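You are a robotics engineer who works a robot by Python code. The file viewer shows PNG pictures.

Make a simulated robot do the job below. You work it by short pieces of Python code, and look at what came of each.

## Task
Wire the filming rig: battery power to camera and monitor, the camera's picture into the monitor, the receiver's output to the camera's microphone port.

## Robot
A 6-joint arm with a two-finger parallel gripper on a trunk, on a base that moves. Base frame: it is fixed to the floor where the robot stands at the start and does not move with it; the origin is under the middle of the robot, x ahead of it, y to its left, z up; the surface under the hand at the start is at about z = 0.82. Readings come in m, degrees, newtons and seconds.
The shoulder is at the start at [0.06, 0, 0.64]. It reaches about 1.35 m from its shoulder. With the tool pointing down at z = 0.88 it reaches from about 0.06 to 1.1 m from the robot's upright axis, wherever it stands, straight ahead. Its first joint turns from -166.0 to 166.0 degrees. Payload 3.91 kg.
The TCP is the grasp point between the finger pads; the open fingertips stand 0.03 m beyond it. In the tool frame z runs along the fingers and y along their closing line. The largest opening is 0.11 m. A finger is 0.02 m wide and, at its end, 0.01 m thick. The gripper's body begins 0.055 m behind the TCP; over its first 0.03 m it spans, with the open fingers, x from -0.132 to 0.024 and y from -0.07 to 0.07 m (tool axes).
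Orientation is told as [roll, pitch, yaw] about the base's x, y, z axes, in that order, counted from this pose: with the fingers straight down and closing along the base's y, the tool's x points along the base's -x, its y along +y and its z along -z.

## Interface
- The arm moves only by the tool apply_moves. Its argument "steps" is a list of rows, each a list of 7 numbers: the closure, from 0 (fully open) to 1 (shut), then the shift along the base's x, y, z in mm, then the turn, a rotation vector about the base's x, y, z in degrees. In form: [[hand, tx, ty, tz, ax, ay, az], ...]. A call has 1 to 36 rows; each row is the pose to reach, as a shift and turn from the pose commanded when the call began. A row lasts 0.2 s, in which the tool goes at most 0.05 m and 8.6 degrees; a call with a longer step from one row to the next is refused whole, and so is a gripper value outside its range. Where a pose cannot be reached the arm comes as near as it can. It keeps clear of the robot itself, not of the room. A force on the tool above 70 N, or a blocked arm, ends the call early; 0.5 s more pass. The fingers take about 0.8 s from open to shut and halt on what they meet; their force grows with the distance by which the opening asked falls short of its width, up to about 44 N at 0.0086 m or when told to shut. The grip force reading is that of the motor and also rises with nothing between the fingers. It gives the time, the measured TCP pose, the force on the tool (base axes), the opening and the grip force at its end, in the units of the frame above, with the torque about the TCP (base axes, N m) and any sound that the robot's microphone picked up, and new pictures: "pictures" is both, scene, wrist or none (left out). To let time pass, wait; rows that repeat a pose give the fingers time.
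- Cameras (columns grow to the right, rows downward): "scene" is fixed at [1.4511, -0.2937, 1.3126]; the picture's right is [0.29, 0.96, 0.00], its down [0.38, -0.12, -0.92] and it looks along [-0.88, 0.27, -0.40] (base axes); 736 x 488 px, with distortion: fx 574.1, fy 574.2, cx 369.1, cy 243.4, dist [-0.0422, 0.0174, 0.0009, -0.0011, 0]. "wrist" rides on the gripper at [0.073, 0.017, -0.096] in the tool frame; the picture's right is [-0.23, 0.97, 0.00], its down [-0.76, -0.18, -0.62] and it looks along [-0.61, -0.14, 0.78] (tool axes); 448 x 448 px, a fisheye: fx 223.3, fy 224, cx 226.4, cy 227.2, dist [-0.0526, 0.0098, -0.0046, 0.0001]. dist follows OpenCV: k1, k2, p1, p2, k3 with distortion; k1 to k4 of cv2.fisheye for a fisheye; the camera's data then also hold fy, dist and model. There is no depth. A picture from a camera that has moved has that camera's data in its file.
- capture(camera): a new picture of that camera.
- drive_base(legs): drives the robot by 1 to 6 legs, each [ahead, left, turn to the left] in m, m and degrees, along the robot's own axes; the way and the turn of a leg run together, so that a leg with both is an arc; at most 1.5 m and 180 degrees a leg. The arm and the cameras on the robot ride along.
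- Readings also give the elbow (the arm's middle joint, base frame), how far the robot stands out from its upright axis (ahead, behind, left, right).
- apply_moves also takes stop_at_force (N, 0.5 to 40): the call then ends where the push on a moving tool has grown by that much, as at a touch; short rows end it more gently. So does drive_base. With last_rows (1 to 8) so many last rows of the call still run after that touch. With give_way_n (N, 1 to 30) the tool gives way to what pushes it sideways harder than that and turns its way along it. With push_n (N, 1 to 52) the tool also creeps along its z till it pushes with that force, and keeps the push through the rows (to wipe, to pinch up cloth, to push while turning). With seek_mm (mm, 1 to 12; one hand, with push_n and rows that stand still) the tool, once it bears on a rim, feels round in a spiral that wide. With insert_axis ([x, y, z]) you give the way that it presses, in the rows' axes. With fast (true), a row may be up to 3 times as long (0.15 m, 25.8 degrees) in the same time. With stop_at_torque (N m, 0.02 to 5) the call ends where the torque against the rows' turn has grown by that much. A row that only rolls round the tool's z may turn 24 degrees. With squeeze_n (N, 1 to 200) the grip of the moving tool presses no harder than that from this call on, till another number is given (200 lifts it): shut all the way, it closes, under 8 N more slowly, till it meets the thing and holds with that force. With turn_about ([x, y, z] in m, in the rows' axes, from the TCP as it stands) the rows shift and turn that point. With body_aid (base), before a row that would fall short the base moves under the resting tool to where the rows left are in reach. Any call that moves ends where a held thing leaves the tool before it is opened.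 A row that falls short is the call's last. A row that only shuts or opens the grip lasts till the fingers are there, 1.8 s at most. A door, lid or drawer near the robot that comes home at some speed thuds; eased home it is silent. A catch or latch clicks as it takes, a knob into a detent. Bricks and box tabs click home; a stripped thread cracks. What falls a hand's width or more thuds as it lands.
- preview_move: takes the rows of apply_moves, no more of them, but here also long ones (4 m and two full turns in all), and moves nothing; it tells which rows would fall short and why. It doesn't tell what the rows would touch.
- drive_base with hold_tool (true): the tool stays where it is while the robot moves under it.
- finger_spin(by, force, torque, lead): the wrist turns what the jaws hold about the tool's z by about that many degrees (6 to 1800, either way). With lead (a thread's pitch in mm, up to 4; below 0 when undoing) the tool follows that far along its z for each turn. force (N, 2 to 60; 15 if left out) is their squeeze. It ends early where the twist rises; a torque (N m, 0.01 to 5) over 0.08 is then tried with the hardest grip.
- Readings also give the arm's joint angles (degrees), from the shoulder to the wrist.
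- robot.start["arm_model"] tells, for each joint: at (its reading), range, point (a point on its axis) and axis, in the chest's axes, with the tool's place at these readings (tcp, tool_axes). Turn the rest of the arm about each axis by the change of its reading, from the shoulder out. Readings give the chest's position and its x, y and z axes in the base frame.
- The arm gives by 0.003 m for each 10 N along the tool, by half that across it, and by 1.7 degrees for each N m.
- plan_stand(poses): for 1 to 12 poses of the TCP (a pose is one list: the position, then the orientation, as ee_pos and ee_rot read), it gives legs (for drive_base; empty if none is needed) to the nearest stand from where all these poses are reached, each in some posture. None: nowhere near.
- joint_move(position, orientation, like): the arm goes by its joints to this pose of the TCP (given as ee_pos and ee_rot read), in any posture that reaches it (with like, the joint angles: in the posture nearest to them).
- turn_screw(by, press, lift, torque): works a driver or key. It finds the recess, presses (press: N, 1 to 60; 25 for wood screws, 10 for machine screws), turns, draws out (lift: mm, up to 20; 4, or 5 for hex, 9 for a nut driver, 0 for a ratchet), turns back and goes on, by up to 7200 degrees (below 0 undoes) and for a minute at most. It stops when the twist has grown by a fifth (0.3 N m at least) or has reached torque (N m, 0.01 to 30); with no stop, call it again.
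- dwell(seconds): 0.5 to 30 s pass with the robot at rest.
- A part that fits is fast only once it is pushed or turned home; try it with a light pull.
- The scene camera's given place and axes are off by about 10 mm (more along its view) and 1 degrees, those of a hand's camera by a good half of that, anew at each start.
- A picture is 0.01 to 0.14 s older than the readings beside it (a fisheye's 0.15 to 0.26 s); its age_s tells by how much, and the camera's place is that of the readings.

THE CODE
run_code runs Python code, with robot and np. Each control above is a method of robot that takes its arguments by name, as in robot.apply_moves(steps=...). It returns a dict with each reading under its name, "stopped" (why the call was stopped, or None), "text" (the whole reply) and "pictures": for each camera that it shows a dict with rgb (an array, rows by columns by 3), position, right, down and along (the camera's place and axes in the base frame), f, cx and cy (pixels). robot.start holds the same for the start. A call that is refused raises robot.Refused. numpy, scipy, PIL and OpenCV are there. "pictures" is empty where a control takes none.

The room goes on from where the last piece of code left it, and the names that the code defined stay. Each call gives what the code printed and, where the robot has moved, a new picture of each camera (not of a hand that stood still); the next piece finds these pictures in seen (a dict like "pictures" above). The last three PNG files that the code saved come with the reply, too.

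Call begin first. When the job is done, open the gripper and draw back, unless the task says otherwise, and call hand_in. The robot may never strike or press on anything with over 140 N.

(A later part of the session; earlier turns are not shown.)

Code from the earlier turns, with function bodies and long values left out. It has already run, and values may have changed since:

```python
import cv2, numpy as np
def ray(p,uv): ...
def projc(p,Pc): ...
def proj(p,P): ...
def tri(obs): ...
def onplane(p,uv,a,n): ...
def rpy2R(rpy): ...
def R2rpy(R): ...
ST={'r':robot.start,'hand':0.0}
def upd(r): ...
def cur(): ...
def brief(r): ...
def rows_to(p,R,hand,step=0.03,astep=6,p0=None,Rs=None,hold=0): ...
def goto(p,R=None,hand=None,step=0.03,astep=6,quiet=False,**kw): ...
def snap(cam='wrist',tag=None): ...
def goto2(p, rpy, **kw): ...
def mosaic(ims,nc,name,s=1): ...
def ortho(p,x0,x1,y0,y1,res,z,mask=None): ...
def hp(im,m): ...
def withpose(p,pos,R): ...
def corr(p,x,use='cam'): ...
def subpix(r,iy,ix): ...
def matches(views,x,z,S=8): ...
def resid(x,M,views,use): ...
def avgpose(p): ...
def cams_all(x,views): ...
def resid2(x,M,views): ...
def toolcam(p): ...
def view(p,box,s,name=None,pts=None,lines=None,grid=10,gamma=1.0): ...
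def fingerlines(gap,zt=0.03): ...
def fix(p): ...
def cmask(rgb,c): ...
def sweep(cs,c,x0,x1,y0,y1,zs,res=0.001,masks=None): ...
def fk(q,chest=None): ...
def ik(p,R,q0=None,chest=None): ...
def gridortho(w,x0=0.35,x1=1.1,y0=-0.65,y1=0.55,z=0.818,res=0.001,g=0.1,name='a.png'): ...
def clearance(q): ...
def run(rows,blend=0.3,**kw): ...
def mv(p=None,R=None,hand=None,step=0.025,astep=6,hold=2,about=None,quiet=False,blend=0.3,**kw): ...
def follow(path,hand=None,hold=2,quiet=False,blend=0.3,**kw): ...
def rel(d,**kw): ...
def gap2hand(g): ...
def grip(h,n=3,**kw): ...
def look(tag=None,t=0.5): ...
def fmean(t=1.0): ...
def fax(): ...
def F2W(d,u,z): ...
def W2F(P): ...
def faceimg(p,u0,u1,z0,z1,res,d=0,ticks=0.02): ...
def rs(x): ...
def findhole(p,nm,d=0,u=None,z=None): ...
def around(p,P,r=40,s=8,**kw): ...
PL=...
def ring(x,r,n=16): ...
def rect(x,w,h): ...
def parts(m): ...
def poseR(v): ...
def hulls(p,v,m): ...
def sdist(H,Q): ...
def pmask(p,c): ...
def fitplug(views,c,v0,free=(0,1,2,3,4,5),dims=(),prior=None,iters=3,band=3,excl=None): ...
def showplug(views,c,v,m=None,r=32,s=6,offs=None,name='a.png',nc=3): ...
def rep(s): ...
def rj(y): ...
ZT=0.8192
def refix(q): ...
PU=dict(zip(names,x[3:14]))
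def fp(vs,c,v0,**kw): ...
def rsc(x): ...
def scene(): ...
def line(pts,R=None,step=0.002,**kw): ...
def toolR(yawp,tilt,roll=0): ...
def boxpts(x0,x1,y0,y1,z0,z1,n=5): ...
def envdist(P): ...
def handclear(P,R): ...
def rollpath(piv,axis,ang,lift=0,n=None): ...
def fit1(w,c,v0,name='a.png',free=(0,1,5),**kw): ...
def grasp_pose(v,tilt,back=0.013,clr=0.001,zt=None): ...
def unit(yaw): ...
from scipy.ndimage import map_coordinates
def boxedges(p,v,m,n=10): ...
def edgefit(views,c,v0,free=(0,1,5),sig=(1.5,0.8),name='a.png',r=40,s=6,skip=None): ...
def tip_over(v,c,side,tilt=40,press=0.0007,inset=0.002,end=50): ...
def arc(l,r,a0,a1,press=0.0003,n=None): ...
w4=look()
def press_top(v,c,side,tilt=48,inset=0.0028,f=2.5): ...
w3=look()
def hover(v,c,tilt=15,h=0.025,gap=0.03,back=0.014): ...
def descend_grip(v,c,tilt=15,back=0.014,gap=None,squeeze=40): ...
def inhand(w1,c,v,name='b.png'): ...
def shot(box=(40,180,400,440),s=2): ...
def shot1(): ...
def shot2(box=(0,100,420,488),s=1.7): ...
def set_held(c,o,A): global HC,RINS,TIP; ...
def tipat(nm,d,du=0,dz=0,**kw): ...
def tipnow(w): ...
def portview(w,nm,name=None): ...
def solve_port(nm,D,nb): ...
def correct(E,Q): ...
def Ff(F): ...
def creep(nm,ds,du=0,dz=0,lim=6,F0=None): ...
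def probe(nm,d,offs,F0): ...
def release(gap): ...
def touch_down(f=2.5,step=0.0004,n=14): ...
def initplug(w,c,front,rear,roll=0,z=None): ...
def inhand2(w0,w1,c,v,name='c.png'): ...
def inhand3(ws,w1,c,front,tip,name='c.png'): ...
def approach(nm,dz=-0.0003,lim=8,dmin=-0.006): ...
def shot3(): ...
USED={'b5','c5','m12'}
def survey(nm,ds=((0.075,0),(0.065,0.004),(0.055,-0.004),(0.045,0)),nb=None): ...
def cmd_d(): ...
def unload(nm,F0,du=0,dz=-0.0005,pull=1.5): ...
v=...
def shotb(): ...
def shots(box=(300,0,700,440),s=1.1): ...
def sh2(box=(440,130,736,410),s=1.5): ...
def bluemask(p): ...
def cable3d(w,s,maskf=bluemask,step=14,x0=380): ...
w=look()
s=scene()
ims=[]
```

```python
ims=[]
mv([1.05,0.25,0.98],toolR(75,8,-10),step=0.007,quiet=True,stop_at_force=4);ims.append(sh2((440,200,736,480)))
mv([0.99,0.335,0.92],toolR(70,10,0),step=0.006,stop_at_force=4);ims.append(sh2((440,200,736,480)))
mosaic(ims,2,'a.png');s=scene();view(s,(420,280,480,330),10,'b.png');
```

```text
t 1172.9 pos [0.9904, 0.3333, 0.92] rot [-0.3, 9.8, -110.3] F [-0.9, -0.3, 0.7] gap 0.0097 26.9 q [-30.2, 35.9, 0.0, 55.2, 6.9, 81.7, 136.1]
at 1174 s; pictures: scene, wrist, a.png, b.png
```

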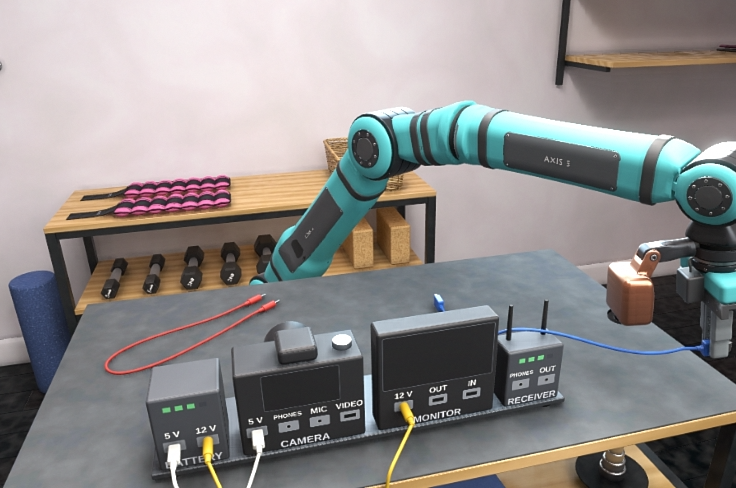

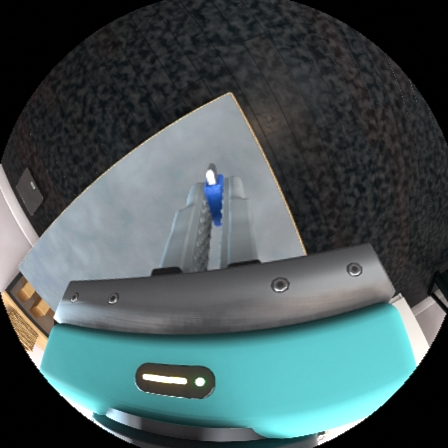

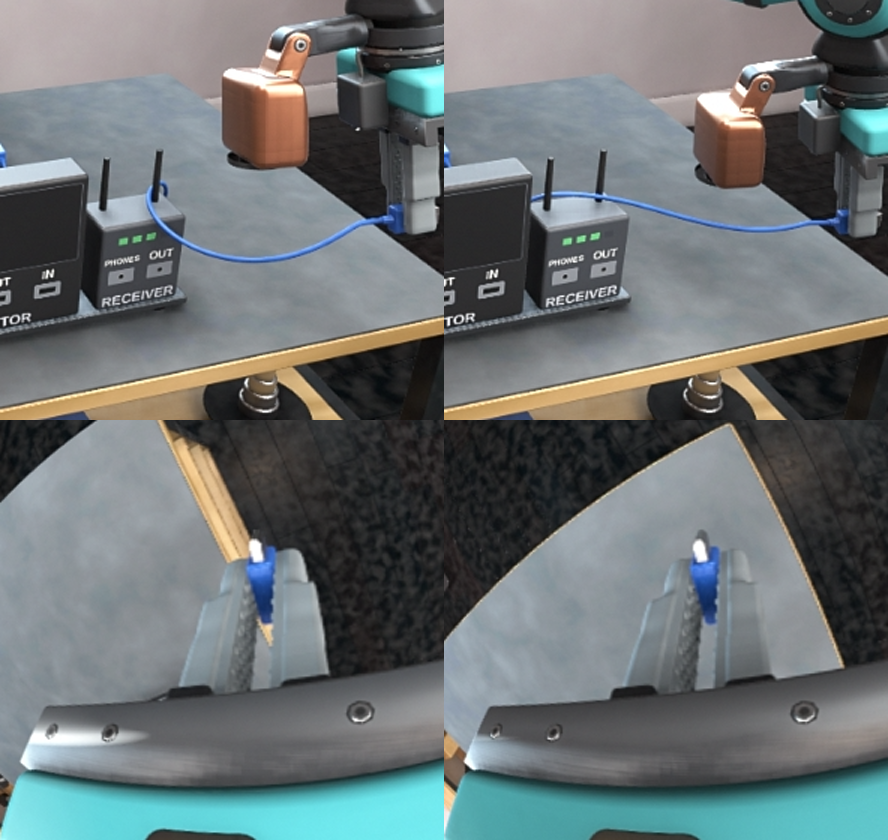

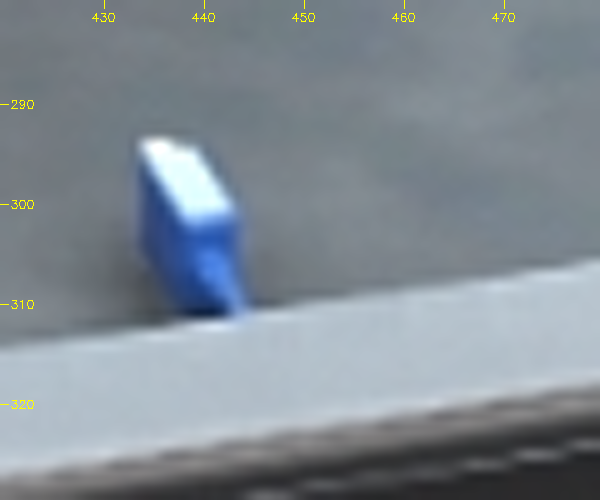

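```python
q0=np.array(ST['r']['joint angles'],float)
for r_ in (20,28,35):
    R=toolR(68,8,r_);P=np.array([0.965,0.335,ZT+0.008])-R@[0,0,0.03];q,e=ik(P,R,q0);print(r_,P,np.round(q),e,clearance(q),handclear(P,R))
R=toolR(68,8,28);P=np.array([0.965,0.335,ZT+0.018])-R@[0,0,0.03]
mv(P+[0,0,0.02],R,step=0.006,quiet=True);mv(P,R,step=0.004,quiet=True,stop_at_force=4)
print(touch_down(f=1.5,step=0.001,n=14));brief(ST['r']);a=sh2((440,200,736,480));mosaic([a],1,'a.png')
```

```text
20 [0.9729 0.3273 0.8551] [-27.  40.   0.  56.  20.  92. 136.] 1.8531123571649126e-12 0.105022616951389 0.04460152792892824
28 [0.9764 0.3259 0.8534] [-26.  43.   0.  52.  26.  99. 137.] 3.406016391258741e-10 0.08648060735761075 0.04486644034433832
35 [0.9792 0.3247 0.8515] [-25.  46.   0.  49.  31. 104. 139.] 2.4745494657888226e-13 0.07008754888441736 0.04113903517670647
(8, array([1. , 1.1, 3.8]))
t 1192.6 pos [0.9766, 0.3262, 0.8551] rot [-28.3, 6.7, -115.7] F [0.4, 0.9, 3.7] gap 0.0097 26.4 q [-26.4, 43.0, 0.0, 52.0, 25.3, 99.0, 137.5]
at 1193 s; pictures: scene, wrist, a.png
```

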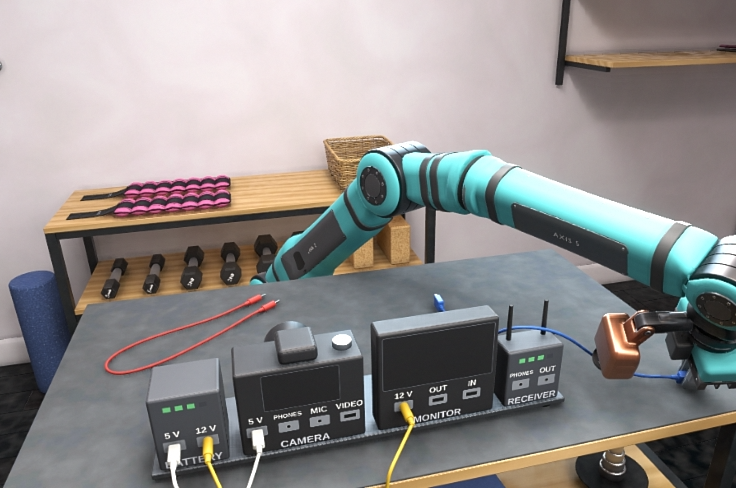

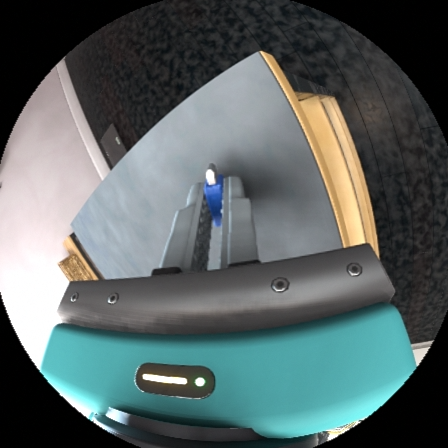

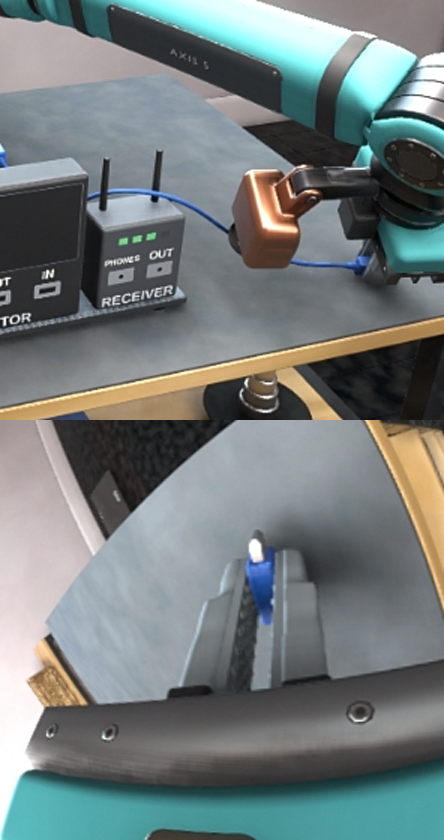

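```python
rel([0,0,0.0035],quiet=True,blend=0);grip(gap2hand(0.017),n=4);w1=look()
P,R=ST['cmd'];yv=R[:,1]*np.sign(R[2,1])
mv(P+yv*0.006,step=0.002,quiet=True,blend=0);grip(gap2hand(0.03),n=3);w2=look()
P,R=ST['cmd'];mv(P-R[:,2]*0.02+[0,0,0.003],step=0.003,quiet=True,blend=0);w3=look()
mv(ST['cmd'][0]+[-0.015,0,0.03],toolR(68,12,0),step=0.006);w4=look()
mosaic([view(x,(150,110,290,250),3.2,grid=0) for x in (w1,w2,w3,w4)],2,'a.png')
```

```text
t 1195.3 pos [0.977, 0.3255, 0.8582] rot [-28.2, 7.0, -115.8] F [0.2, -0.5, -0.2] gap 0.017 0.0 q [-26.4, 42.9, 0.0, 51.9, 25.4, 98.8, 137.3]  
t 1197.9 pos [0.9711, 0.3284, 0.8615] rot [-28.2, 7.0, -115.8] F [0.2, -0.5, -0.1] gap 0.03 0.0 q [-26.7, 42.4, 0.0, 52.3, 25.4, 98.8, 137.7]  
Traceback (most recent call last):
  File "code118", line 4, in <module>
    P,R=ST['cmd'];mv(P-R[:,2]*0.02+[0,0,0.003],step=0.003,quiet=True,blend=0);w3=look()
                  ~~^^^^^^^^^^^^^^^^^^^^^^^^^^^^^^^^^^^^^^^^^^^^^^^^^^^^^^^^^
  File "code15", line 35, in mv
    return follow(path,hand,hold,quiet,blend,**kw)
  File "code15", line 43, in follow
    raise RuntimeError('bad pose %s %s q=%s clr=%.3f e=%.1f'%(P,R2rpy(R),q,clearance(q),e))
RuntimeError: bad pose [0.979  0.3217 0.8806] [ -28.253     7.0409 -115.7524] q=[-25.9954  43.2735   0.      49.0972  25.6755 101.3663 138.179 ] clr=0.085 e=0.0
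at 1198 s; pictures: scene, wrist
```

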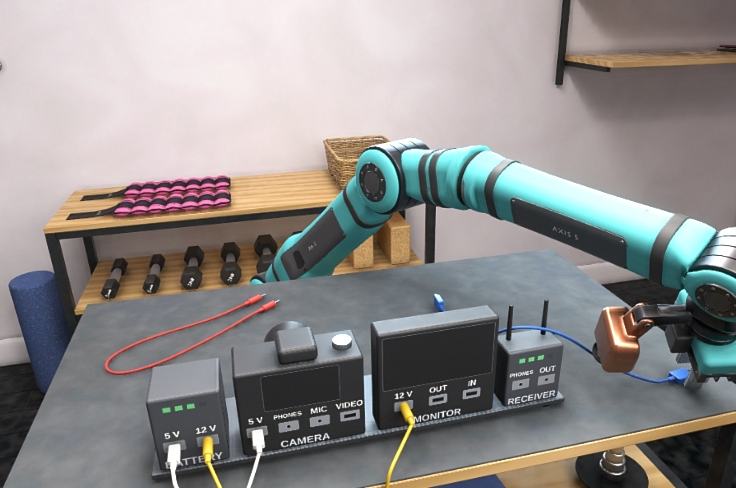

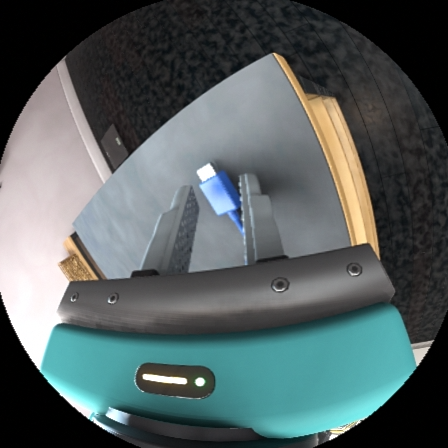

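```python
s=scene();a=view(s,(640,340,720,420),5,grid=0);b=view(w2,(175,150,255,230),5,grid=0)
P,R=ST['cmd'];mv(P+[-0.002,0,0.012],toolR(68,8,24),step=0.003,quiet=True,blend=0)
mv(ST['cmd'][0]+[-0.012,0,0.025],toolR(68,12,0),step=0.005);w4=look();s=scene()
mosaic([a,b,view(s,(640,340,720,420),5,grid=0),view(w4,(170,160,250,240),5,grid=0)],2,'a.png')
```

```text
t 1201.7 pos [0.9573, 0.3284, 0.8969] rot [0.0, 12.1, -111.9] F [0.3, -0.7, -0.2] gap 0.03 0.0 q [-30.6, 30.9, 0.0, 66.1, 8.2, 73.6, 137.0]
at 1202 s; pictures: scene, wrist, a.png
```

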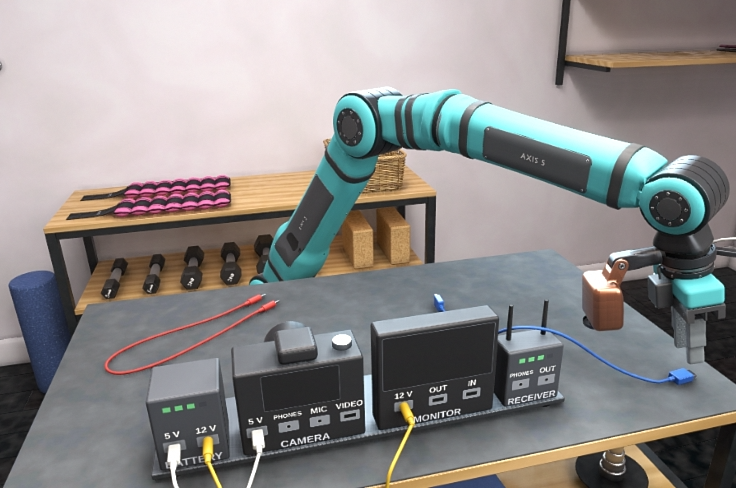

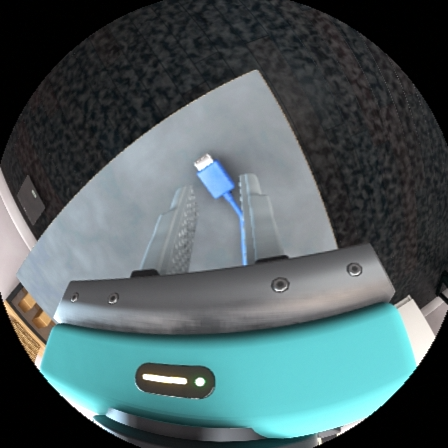

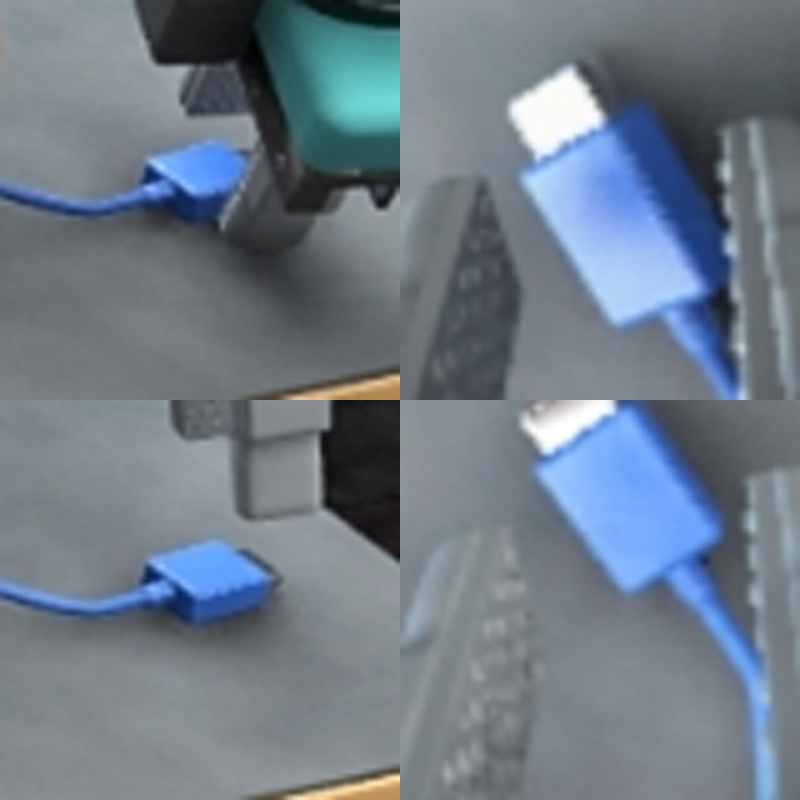

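```python
print(PL['blue'])
v=initplug(w4,'blue',(206.5,165),(223,192),z=ZT+0.01);v[2]=ZT+0.005;print(v)
v=fit1(w4,'blue',v,name=None);v=edgefit([w4],'blue',v,name='b.png')
wh=hover(v,'blue',15,h=0.025,gap=0.034);v=edgefit([wh],'blue',v,name='a.png');vA=v.copy()
P,R=grasp_pose(v,15,back=0.014);print(P,handclear(P,R),ik(P,R),clearance(ik(P,R)[0]))
```

```text
Traceback (most recent call last):
  File "code120", line 1, in <module>
    print(PL['blue'])
          ~~^^^^^^^^
KeyError: 'blue'
at 1202 s; pictures: none, as the robot has not moved
```

```python
print(PL);CB=[k for k in PL if k.startswith('b')][0]
v=initplug(w4,CB,(206.5,165),(223,192),z=ZT+0.01);v[2]=ZT+0.005;print(v)
v=fit1(w4,CB,v,name=None);v=edgefit([w4],CB,v,name='b.png')
wh=hover(v,CB,15,h=0.025,gap=0.034);v=edgefit([wh],CB,v,name='a.png');vA=v.copy()
P,R=grasp_pose(v,15,back=0.014);print(P,handclear(P,R),ik(P,R),clearance(ik(P,R)[0]))
```

```text
{'w': {'L': 0.024, 'W': 0.012, 'H': 0.007, 'l': 0.0067, 'w': 0.0083, 'h': 0.0025, 'rl': 0.012, 'r0': 0.0035, 'r1': 0.0027, 'rc': 0.0018, 'box': True}, 'b': {'L': 0.0265, 'W': 0.02, 'H': 0.01, 'l': 0.009, 'w': 0.0139, 'h': 0.0045, 'rl': 0.012, 'r0': 0.004, 'r1': 0.0026, 'rc': 0.002, 'box': True}, 'y': {'L': 0.025, 'W': 0.0102, 'H': 0.0102, 'l': 0.0095, 'w': 0.0055, 'h': 0.0055, 'rl': 0.01, 'r0': 0.004, 'r1': 0.0027, 'rc': 0.0018, 'box': False}, 'r': {'L': 0.024, 'W': 0.01, 'H': 0.01, 'l': 0.014, 'w': 0.0035, 'h': 0.0035, 'rl': 0.012, 'r0': 0.003, 'r1': 0.0025, 'rc': 0.0018, 'box': False}}
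[ 0.955   0.3508  0.8242  0.      0.     86.1116]
b [ 0.9534  0.3498  0.8242  0.      0.     89.9451] 0.38
b [ 0.9529  0.3502  0.8242  0.      0.     92.3791] -78.1
b [ 0.9536  0.3501  0.8242  0.      0.     89.846 ] -81.9
[0.9535 0.3283 0.8518] 0.03438864553026572 (array([-29.3941,  32.2853,   0.    ,  69.2364,  14.2439,  72.171 , 112.0967]), np.float64(5.905517912855862e-10)) 0.15149270264106804
at 1204 s; pictures: scene, wrist, b.png, a.png
```

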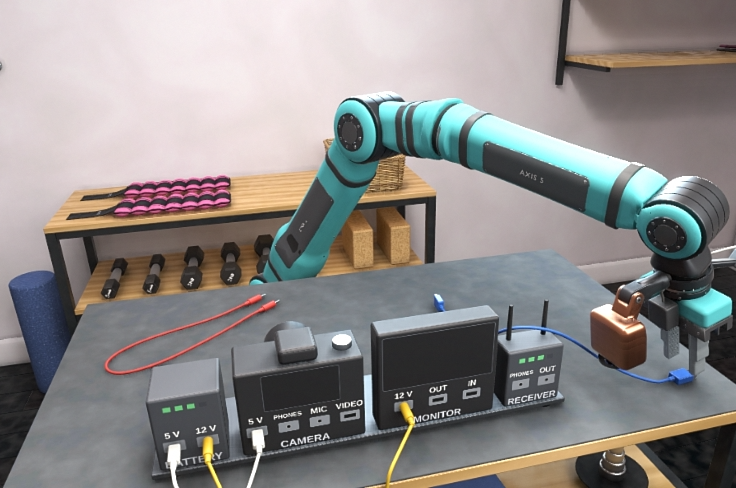

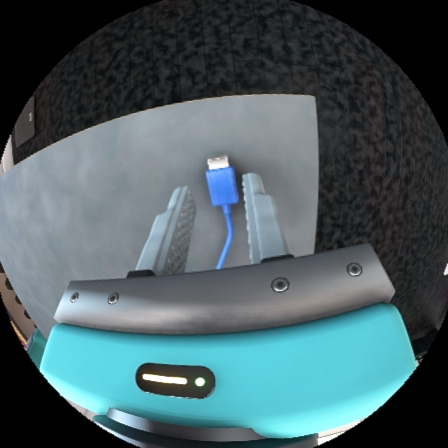

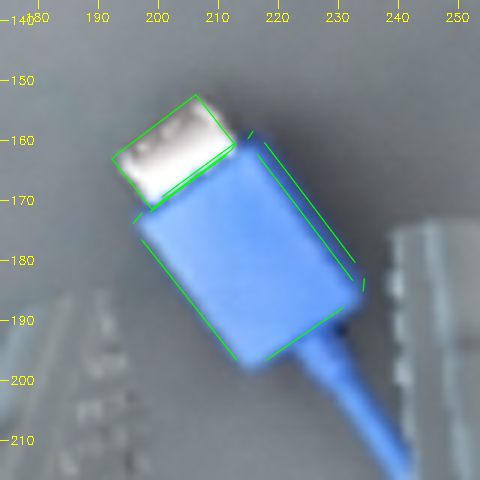

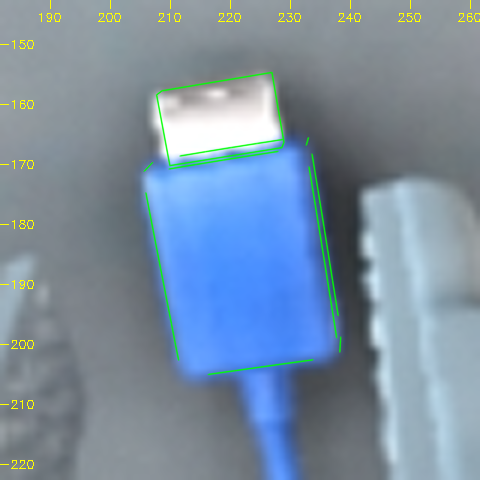

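```python
w0,w1=descend_grip(vA,'b',tilt=15,back=0.014)
mosaic([view(x,(175,140,255,220),6) for x in (w0,w1)],2,'a.png')
```

```text
touch after 4 [-0.2 -0.1  2.7] cmd above nominal 0.001018181818182029
t 1218.1 pos [0.9538, 0.3269, 0.8515] rot [-0.3, 15.0, -90.4] F [0.4, -0.1, 0.2] gap 0.0187 43.8 q [-29.5, 32.1, 0.0, 69.3, 14.2, 72.3, 112.4]
at 1219 s; pictures: scene, wrist, a.png
```

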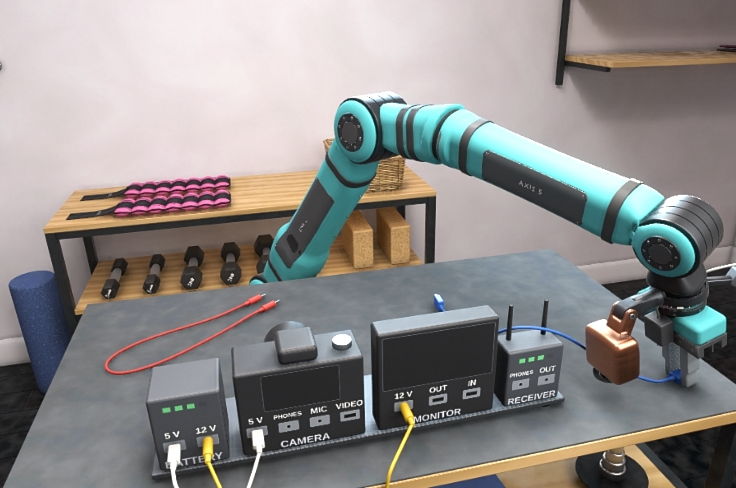

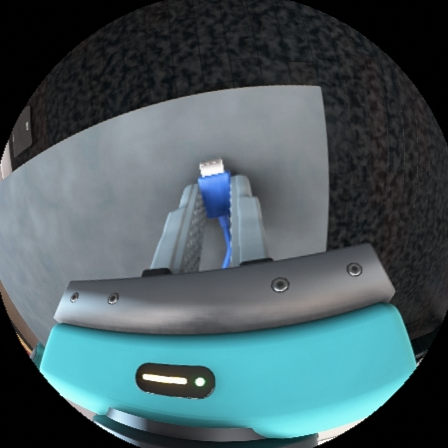

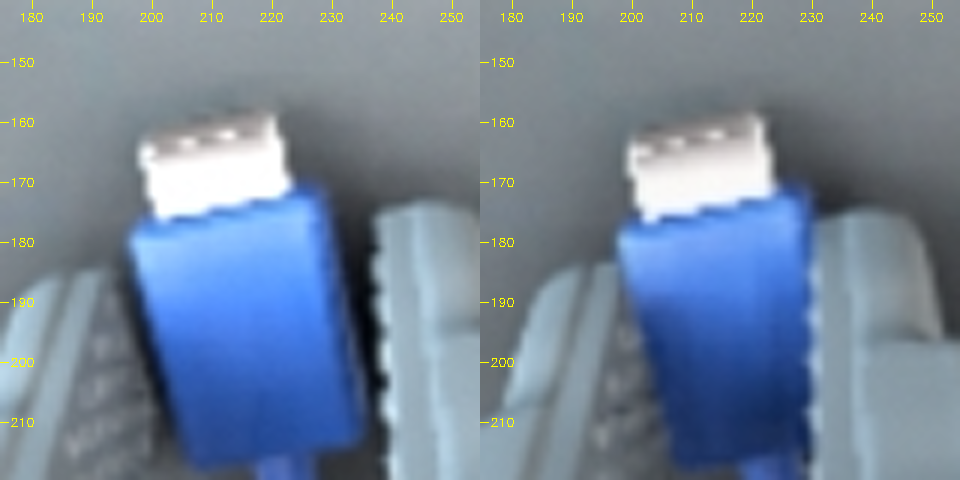

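```python
HO,HA=inhand3([w0,w1],w1,'b',(213.3,174.5),(210.6,162))
vv=edgefit([w1],'b',vA,name='a.png');P,R=w1['tcp'];print((vv[:3]-P)@R)
set_held('b',HO,HA); print(PU,USED)
```

```text
front [ 0.0126 -0.0001  0.0316] tip [0.0205 0.     0.0338] pin len 0.008231897847263208 axis [0.9656 0.001  0.2601] tcp z [np.float64(0.8514), np.float64(0.8516)]
b [ 0.951   0.348   0.8242  0.      0.     94.7918] -58.7
[ 0.0129 -0.0021  0.0318]
TIP [0.0213 0.     0.034 ] tilt 15.078505546658041
{'b5': np.float64(-0.2505140195557018), 'b12': np.float64(-0.21387451817895145), 'c5': np.float64(-0.15784737069490465), 'cph': np.float64(-0.1209229677837724), 'cmic': np.float64(-0.08383255133730572), 'cvid': np.float64(-0.04688933380306872), 'm12': np.float64(0.020803474379396055), 'mout': np.float64(0.0657474126874761), 'min': np.float64(0.11044248801442355), 'rph': np.float64(0.17890836867521995), 'rout': np.float64(0.21589320128137635)} {'c5', 'b5', 'b12', 'm12'}
at 1219 s; pictures: c.png, a.png
```

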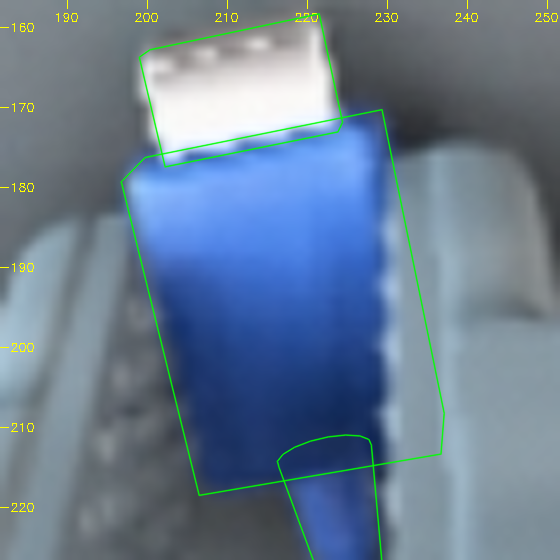

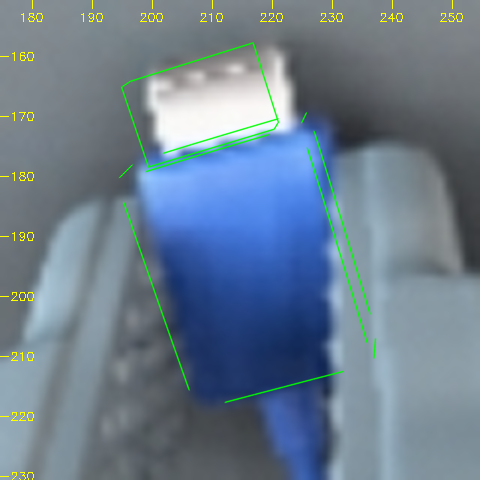

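```python
def sh4(box=(280,230,736,488),s=1.4):
    upd(robot.dwell(seconds=0.7));return view(scene(),box,s,grid=0)
ims=[]
rel([0,0,0.03],step=0.005,quiet=True)
mv([1.03,0.25,0.96],toolR(100,10),step=0.01,quiet=True);ims.append(sh4())
mv([1.07,0.10,0.97],toolR(140,5),step=0.01,quiet=True);ims.append(sh4())
mv([1.05,-0.03,0.97],toolR(176.2,8),step=0.008,quiet=True,stop_at_force=5);ims.append(sh4())
tipat('cvid',0.085,0,0.06,step=0.008,stop_at_force=5);ims.append(sh4())
mosaic(ims,2,'a.png')
```

```text
Traceback (most recent call last):
  File "code124", line 6, in <module>
    mv([1.07,0.10,0.97],toolR(140,5),step=0.01,quiet=True);ims.append(sh4())
    ~~^^^^^^^^^^^^^^^^^^^^^^^^^^^^^^^^^^^^^^^^^^^^^^^^^^^^
  File "code15", line 35, in mv
    return follow(path,hand,hold,quiet,blend,**kw)
  File "code15", line 43, in follow
    raise RuntimeError('bad pose %s %s q=%s clr=%.3f e=%.1f'%(P,R2rpy(R),q,clearance(q),e))
RuntimeError: bad pose [1.07 0.1  0.97] [  0.   5. -40.] q=[-15.9287  41.7368   0.      39.8408   4.1092 101.2627  52.8209] clr=0.083 e=0.0
at 1225 s; pictures: scene, wrist
```

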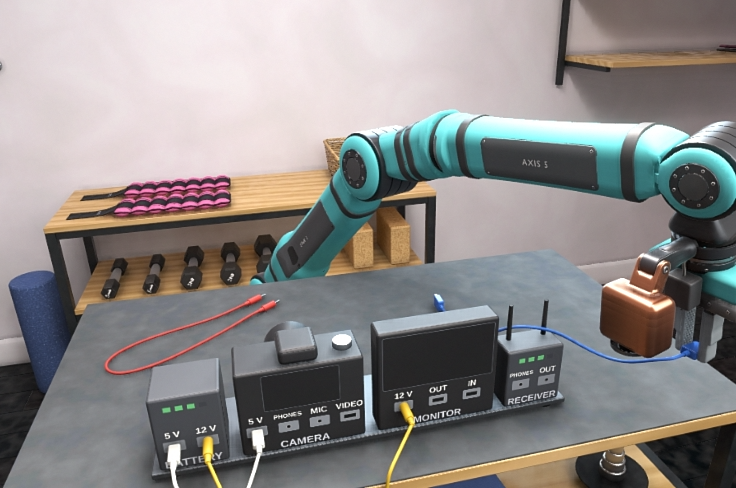

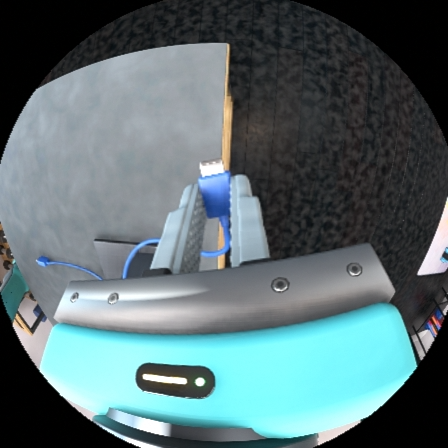

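```python
ims=[]
mv([1.04,0.12,1.0],toolR(125,0),step=0.01,quiet=True);ims.append(sh4())
mv([1.05,0.0,1.0],toolR(150,-3),step=0.01,quiet=True);ims.append(sh4())
mv([1.04,-0.10,0.99],toolR(176.2,0),step=0.008,quiet=True,stop_at_force=5);ims.append(sh4())
tipat('cvid',0.08,0,0.06,step=0.008,stop_at_force=5);ims.append(sh4())
mosaic(ims,2,'a.png')
```

```text
t 1241.6 pos [1.0314, -0.1552, 0.9532] rot [0.1, 15.3, -3.9] F [0.2, -0.2, -0.8] gap 0.0187 44.2 q [-1.2, 37.5, 0.0, 49.4, 0.5, 107.9, 1.4]
at 1242 s; pictures: scene, wrist, a.png
```

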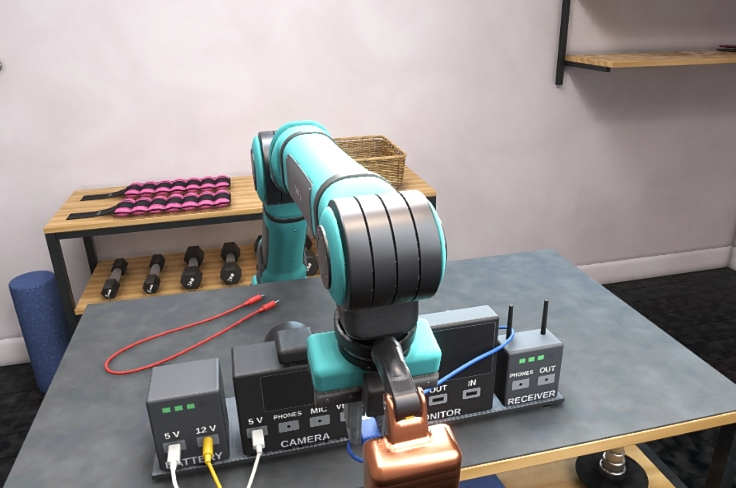

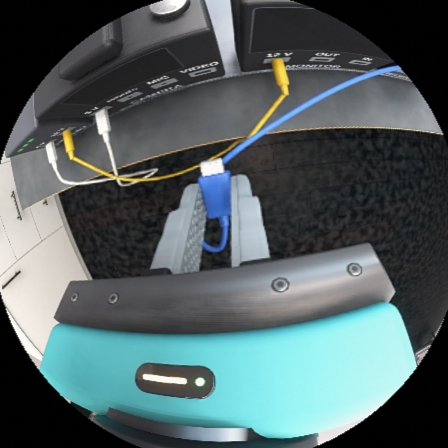

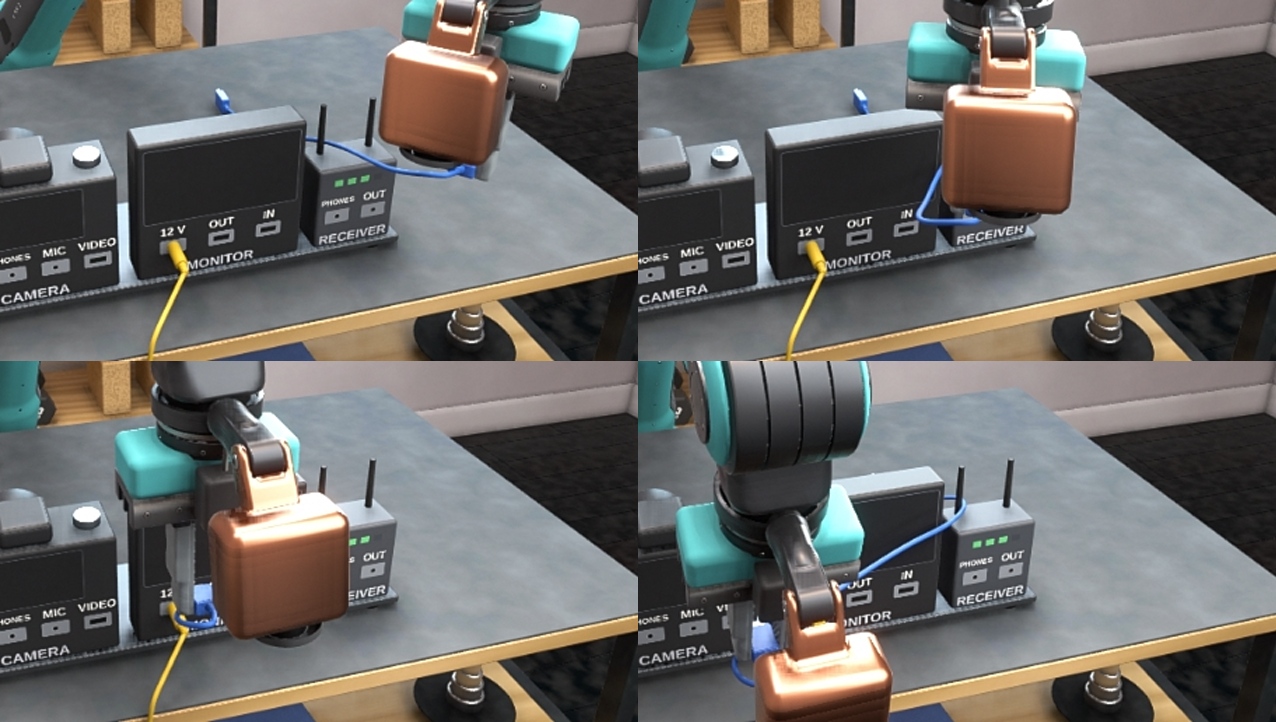

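```python
F0=approach('cvid',dmin=-0.004);w=look();view(w,(140,70,300,230),5,'b.png');
```

```text
kin: true-cmd [-0.59  0.76 -0.54] sd [0.58 0.7  0.66] rot [ 0.   -0.26 -0.14]
vision 11 tip true-cmd (d,u,z) mm [-0.77  0.86 -0.4 ] sd [0.18 0.23 0.43] res 8.5
prior 11 tip true-cmd (d,u,z) mm [-0.77  0.84 -0.47] sd [0.17 0.21 0.35] res 8.5
clear 0.01053666591271274
cmd d 2.0 | meas d 2.1 du 0.7 dz -0.7 | F [ 0.9  0.4 -0.2] [-0.05  0.   -0.03] []
cmd d 1.0 | meas d 1.1 du 1.0 dz -0.8 | F [ 0.4 -0.8  1.2] [-0.01  0.08  0.01] []
cmd d 0.0 | meas d 0.7 du -0.5 dz -1.0 | F [1.  1.4 1. ] [ 0.01 -0.01 -0.01] []
cmd d -1.0 | meas d 0.7 du -0.4 dz -1.0 | F [1.6 0.4 1. ] [0.03 0.01 0.03] []
cmd d -2.0 | meas d -0.3 du -1.1 dz 0.9 | F [3.7 0.8 1.2] [ 0.   -0.02  0.  ] []
cmd d -3.0 | meas d -1.8 du -0.0 dz 0.4 | F [ 6.7 -1.4  1.8] [-0.08 -0.13  0.02] []
cmd d -4.0 | meas d -1.8 du 0.1 dz 0.4 | F [6.1 0.6 1. ] [ 0.02 -0.15 -0.03] []
at 1267 s; pictures: scene, wrist, a.png, b.png
```

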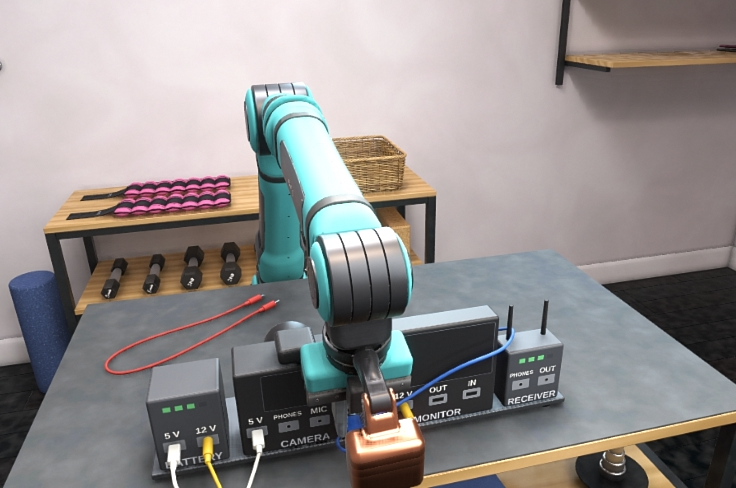

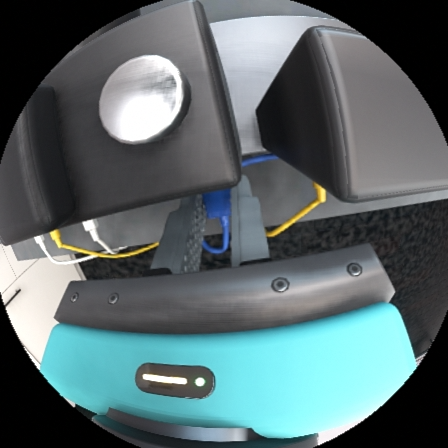

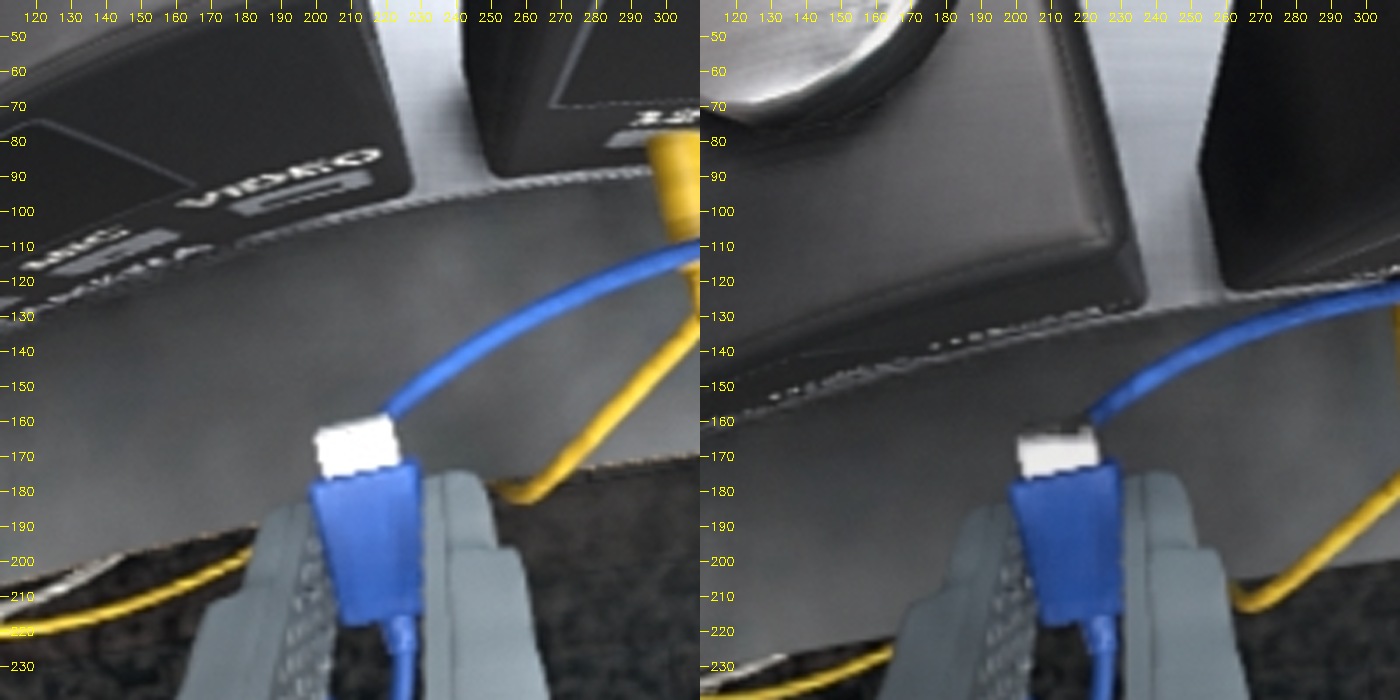

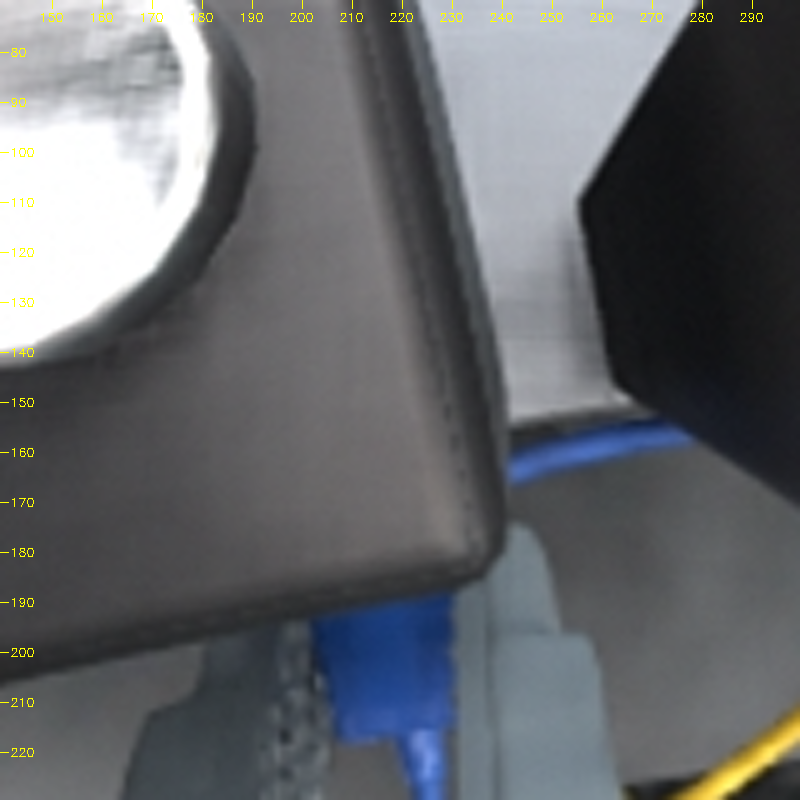

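```python
creep('cvid',np.arange(-0.005,-0.0165,-0.001),dz=-0.0003,lim=16,F0=F0);w=look()
```

```text
cmd d -5.0 | meas d -2.7 du -0.5 dz -0.3 | F [ 7.7 -2.3  0.8] [-0.06 -0.13  0.03] []
cmd d -6.0 | meas d -3.3 du -0.1 dz 0.4 | F [ 8.5 -1.5 -1. ] [-0.04 -0.22  0.02] []
cmd d -7.0 | meas d -3.4 du -0.1 dz 0.4 | F [ 8.8 -2.1  2. ] [-0.05 -0.18  0.03] []
cmd d -8.0 | meas d -6.1 du 0.2 dz 1.1 | F [ 9.  -0.5  1.2] [-0.01 -0.18  0.  ] []
cmd d -9.0 | meas d -7.7 du -0.5 dz 1.1 | F [ 9.1  0.7 -0.5] [ 0.01 -0.19  0.  ] ['heard: snap']
cmd d -10.0 | meas d -7.6 du -0.9 dz -0.1 | F [11.9  0.7 -2.5] [-0.05 -0.33 -0.02] []
cmd d -11.0 | meas d -7.6 du -1.0 dz -0.2 | F [18.2  0.2 -2.3] [-0.05 -0.47 -0.05] []
at 1276 s; pictures: scene, wrist
```

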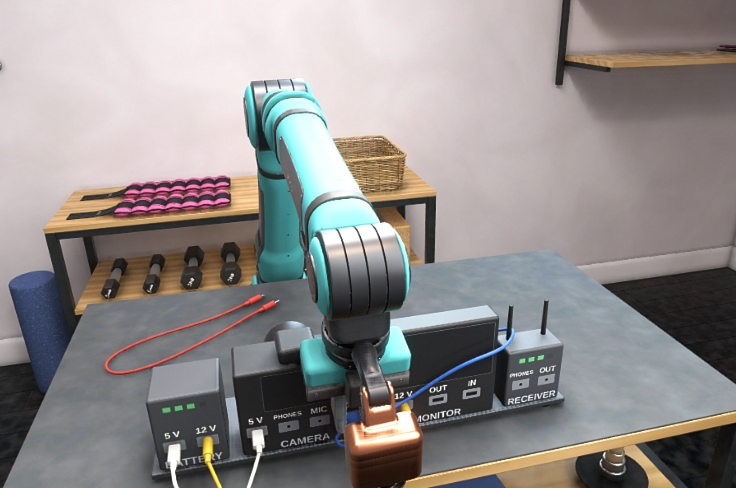

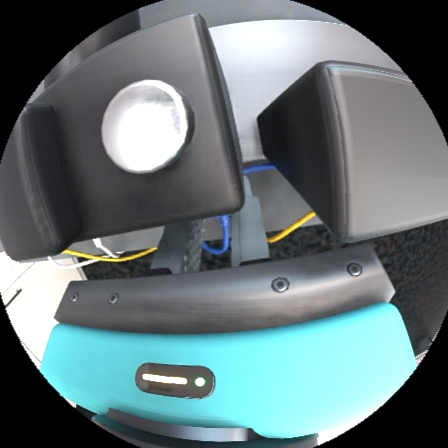

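```python
unload('cvid',F0,dz=-0.0003);w=release(0.028);USED.add('cvid')
mv([1.0,-0.1,1.03],toolR(176.2,5),step=0.012,quiet=True);mv([0.86,0.02,1.08],toolR(176.2,-5),step=0.012,quiet=True);w2=look();s=scene()
mosaic([view(w,(130,30,310,190),4),view(s,(300,370,426,482),5.72)],2,'a.png')
```

```text
pull -3.0 N at cmd d -7.3 meas d -7.6
t 1282.0 pos [0.9425, -0.149, 0.8912] rot [0.0, 15.3, -3.6] F [0.5, 0.0, 0.9] gap 0.0276 0.0 q [-1.5, 26.8, 0.0, 73.6, 0.4, 94.6, 1.2]  
Traceback (most recent call last):
  File "code128", line 3, in <module>
    mosaic([view(w,(130,30,310,190),4),view(s,(300,370,426,482),5.72)],2,'a.png')
    ~~~~~~^^^^^^^^^^^^^^^^^^^^^^^^^^^^^^^^^^^^^^^^^^^^^^^^^^^^^^^^^^^^^^^^^^^^^^^
  File "code6", line 22, in mosaic
    M=np.vstack([np.hstack(ims[i:i+nc]) for i in range(0,len(ims),nc)])
                 ~~~~~~~~~^^^^^^^^^^^^^
ValueError: all the input array dimensions except for the concatenation axis must match exactly, but along dimension 0, the array at index 0 has size 640 and the array at index 1 has size 641
at 1293 s; pictures: scene, wrist
```

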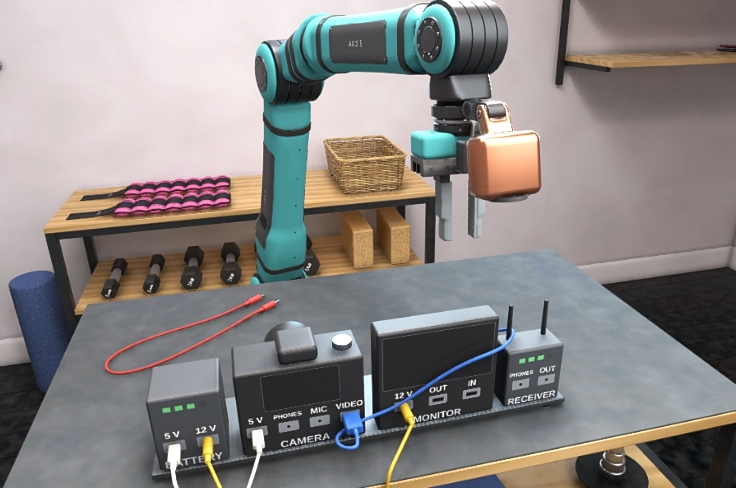

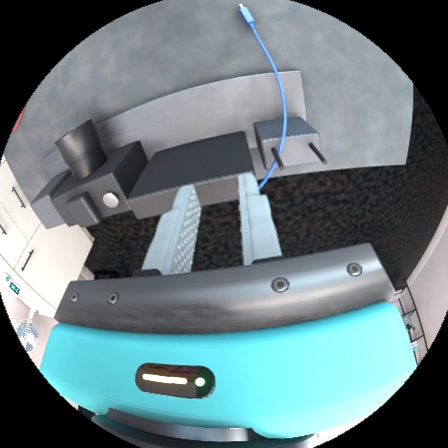

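```python
view(w,(130,30,310,190),4,'b.png')
v=initplug(w2,'b',(243,10),(250,24),roll=90);print(v)
mv([v[0]+0.02,v[1],1.05],toolR(v[5],0),step=0.012,quiet=True);mv([v[0]+0.02,v[1],0.93],toolR(v[5],5),step=0.012,quiet=True);w3=look()
view(w3,(160,130,280,250),6,'a.png');
```

```text
[   0.7049    0.0968    0.8292   90.        0.     -175.1152]
at 1299 s; pictures: scene, wrist, b.png, a.png
```

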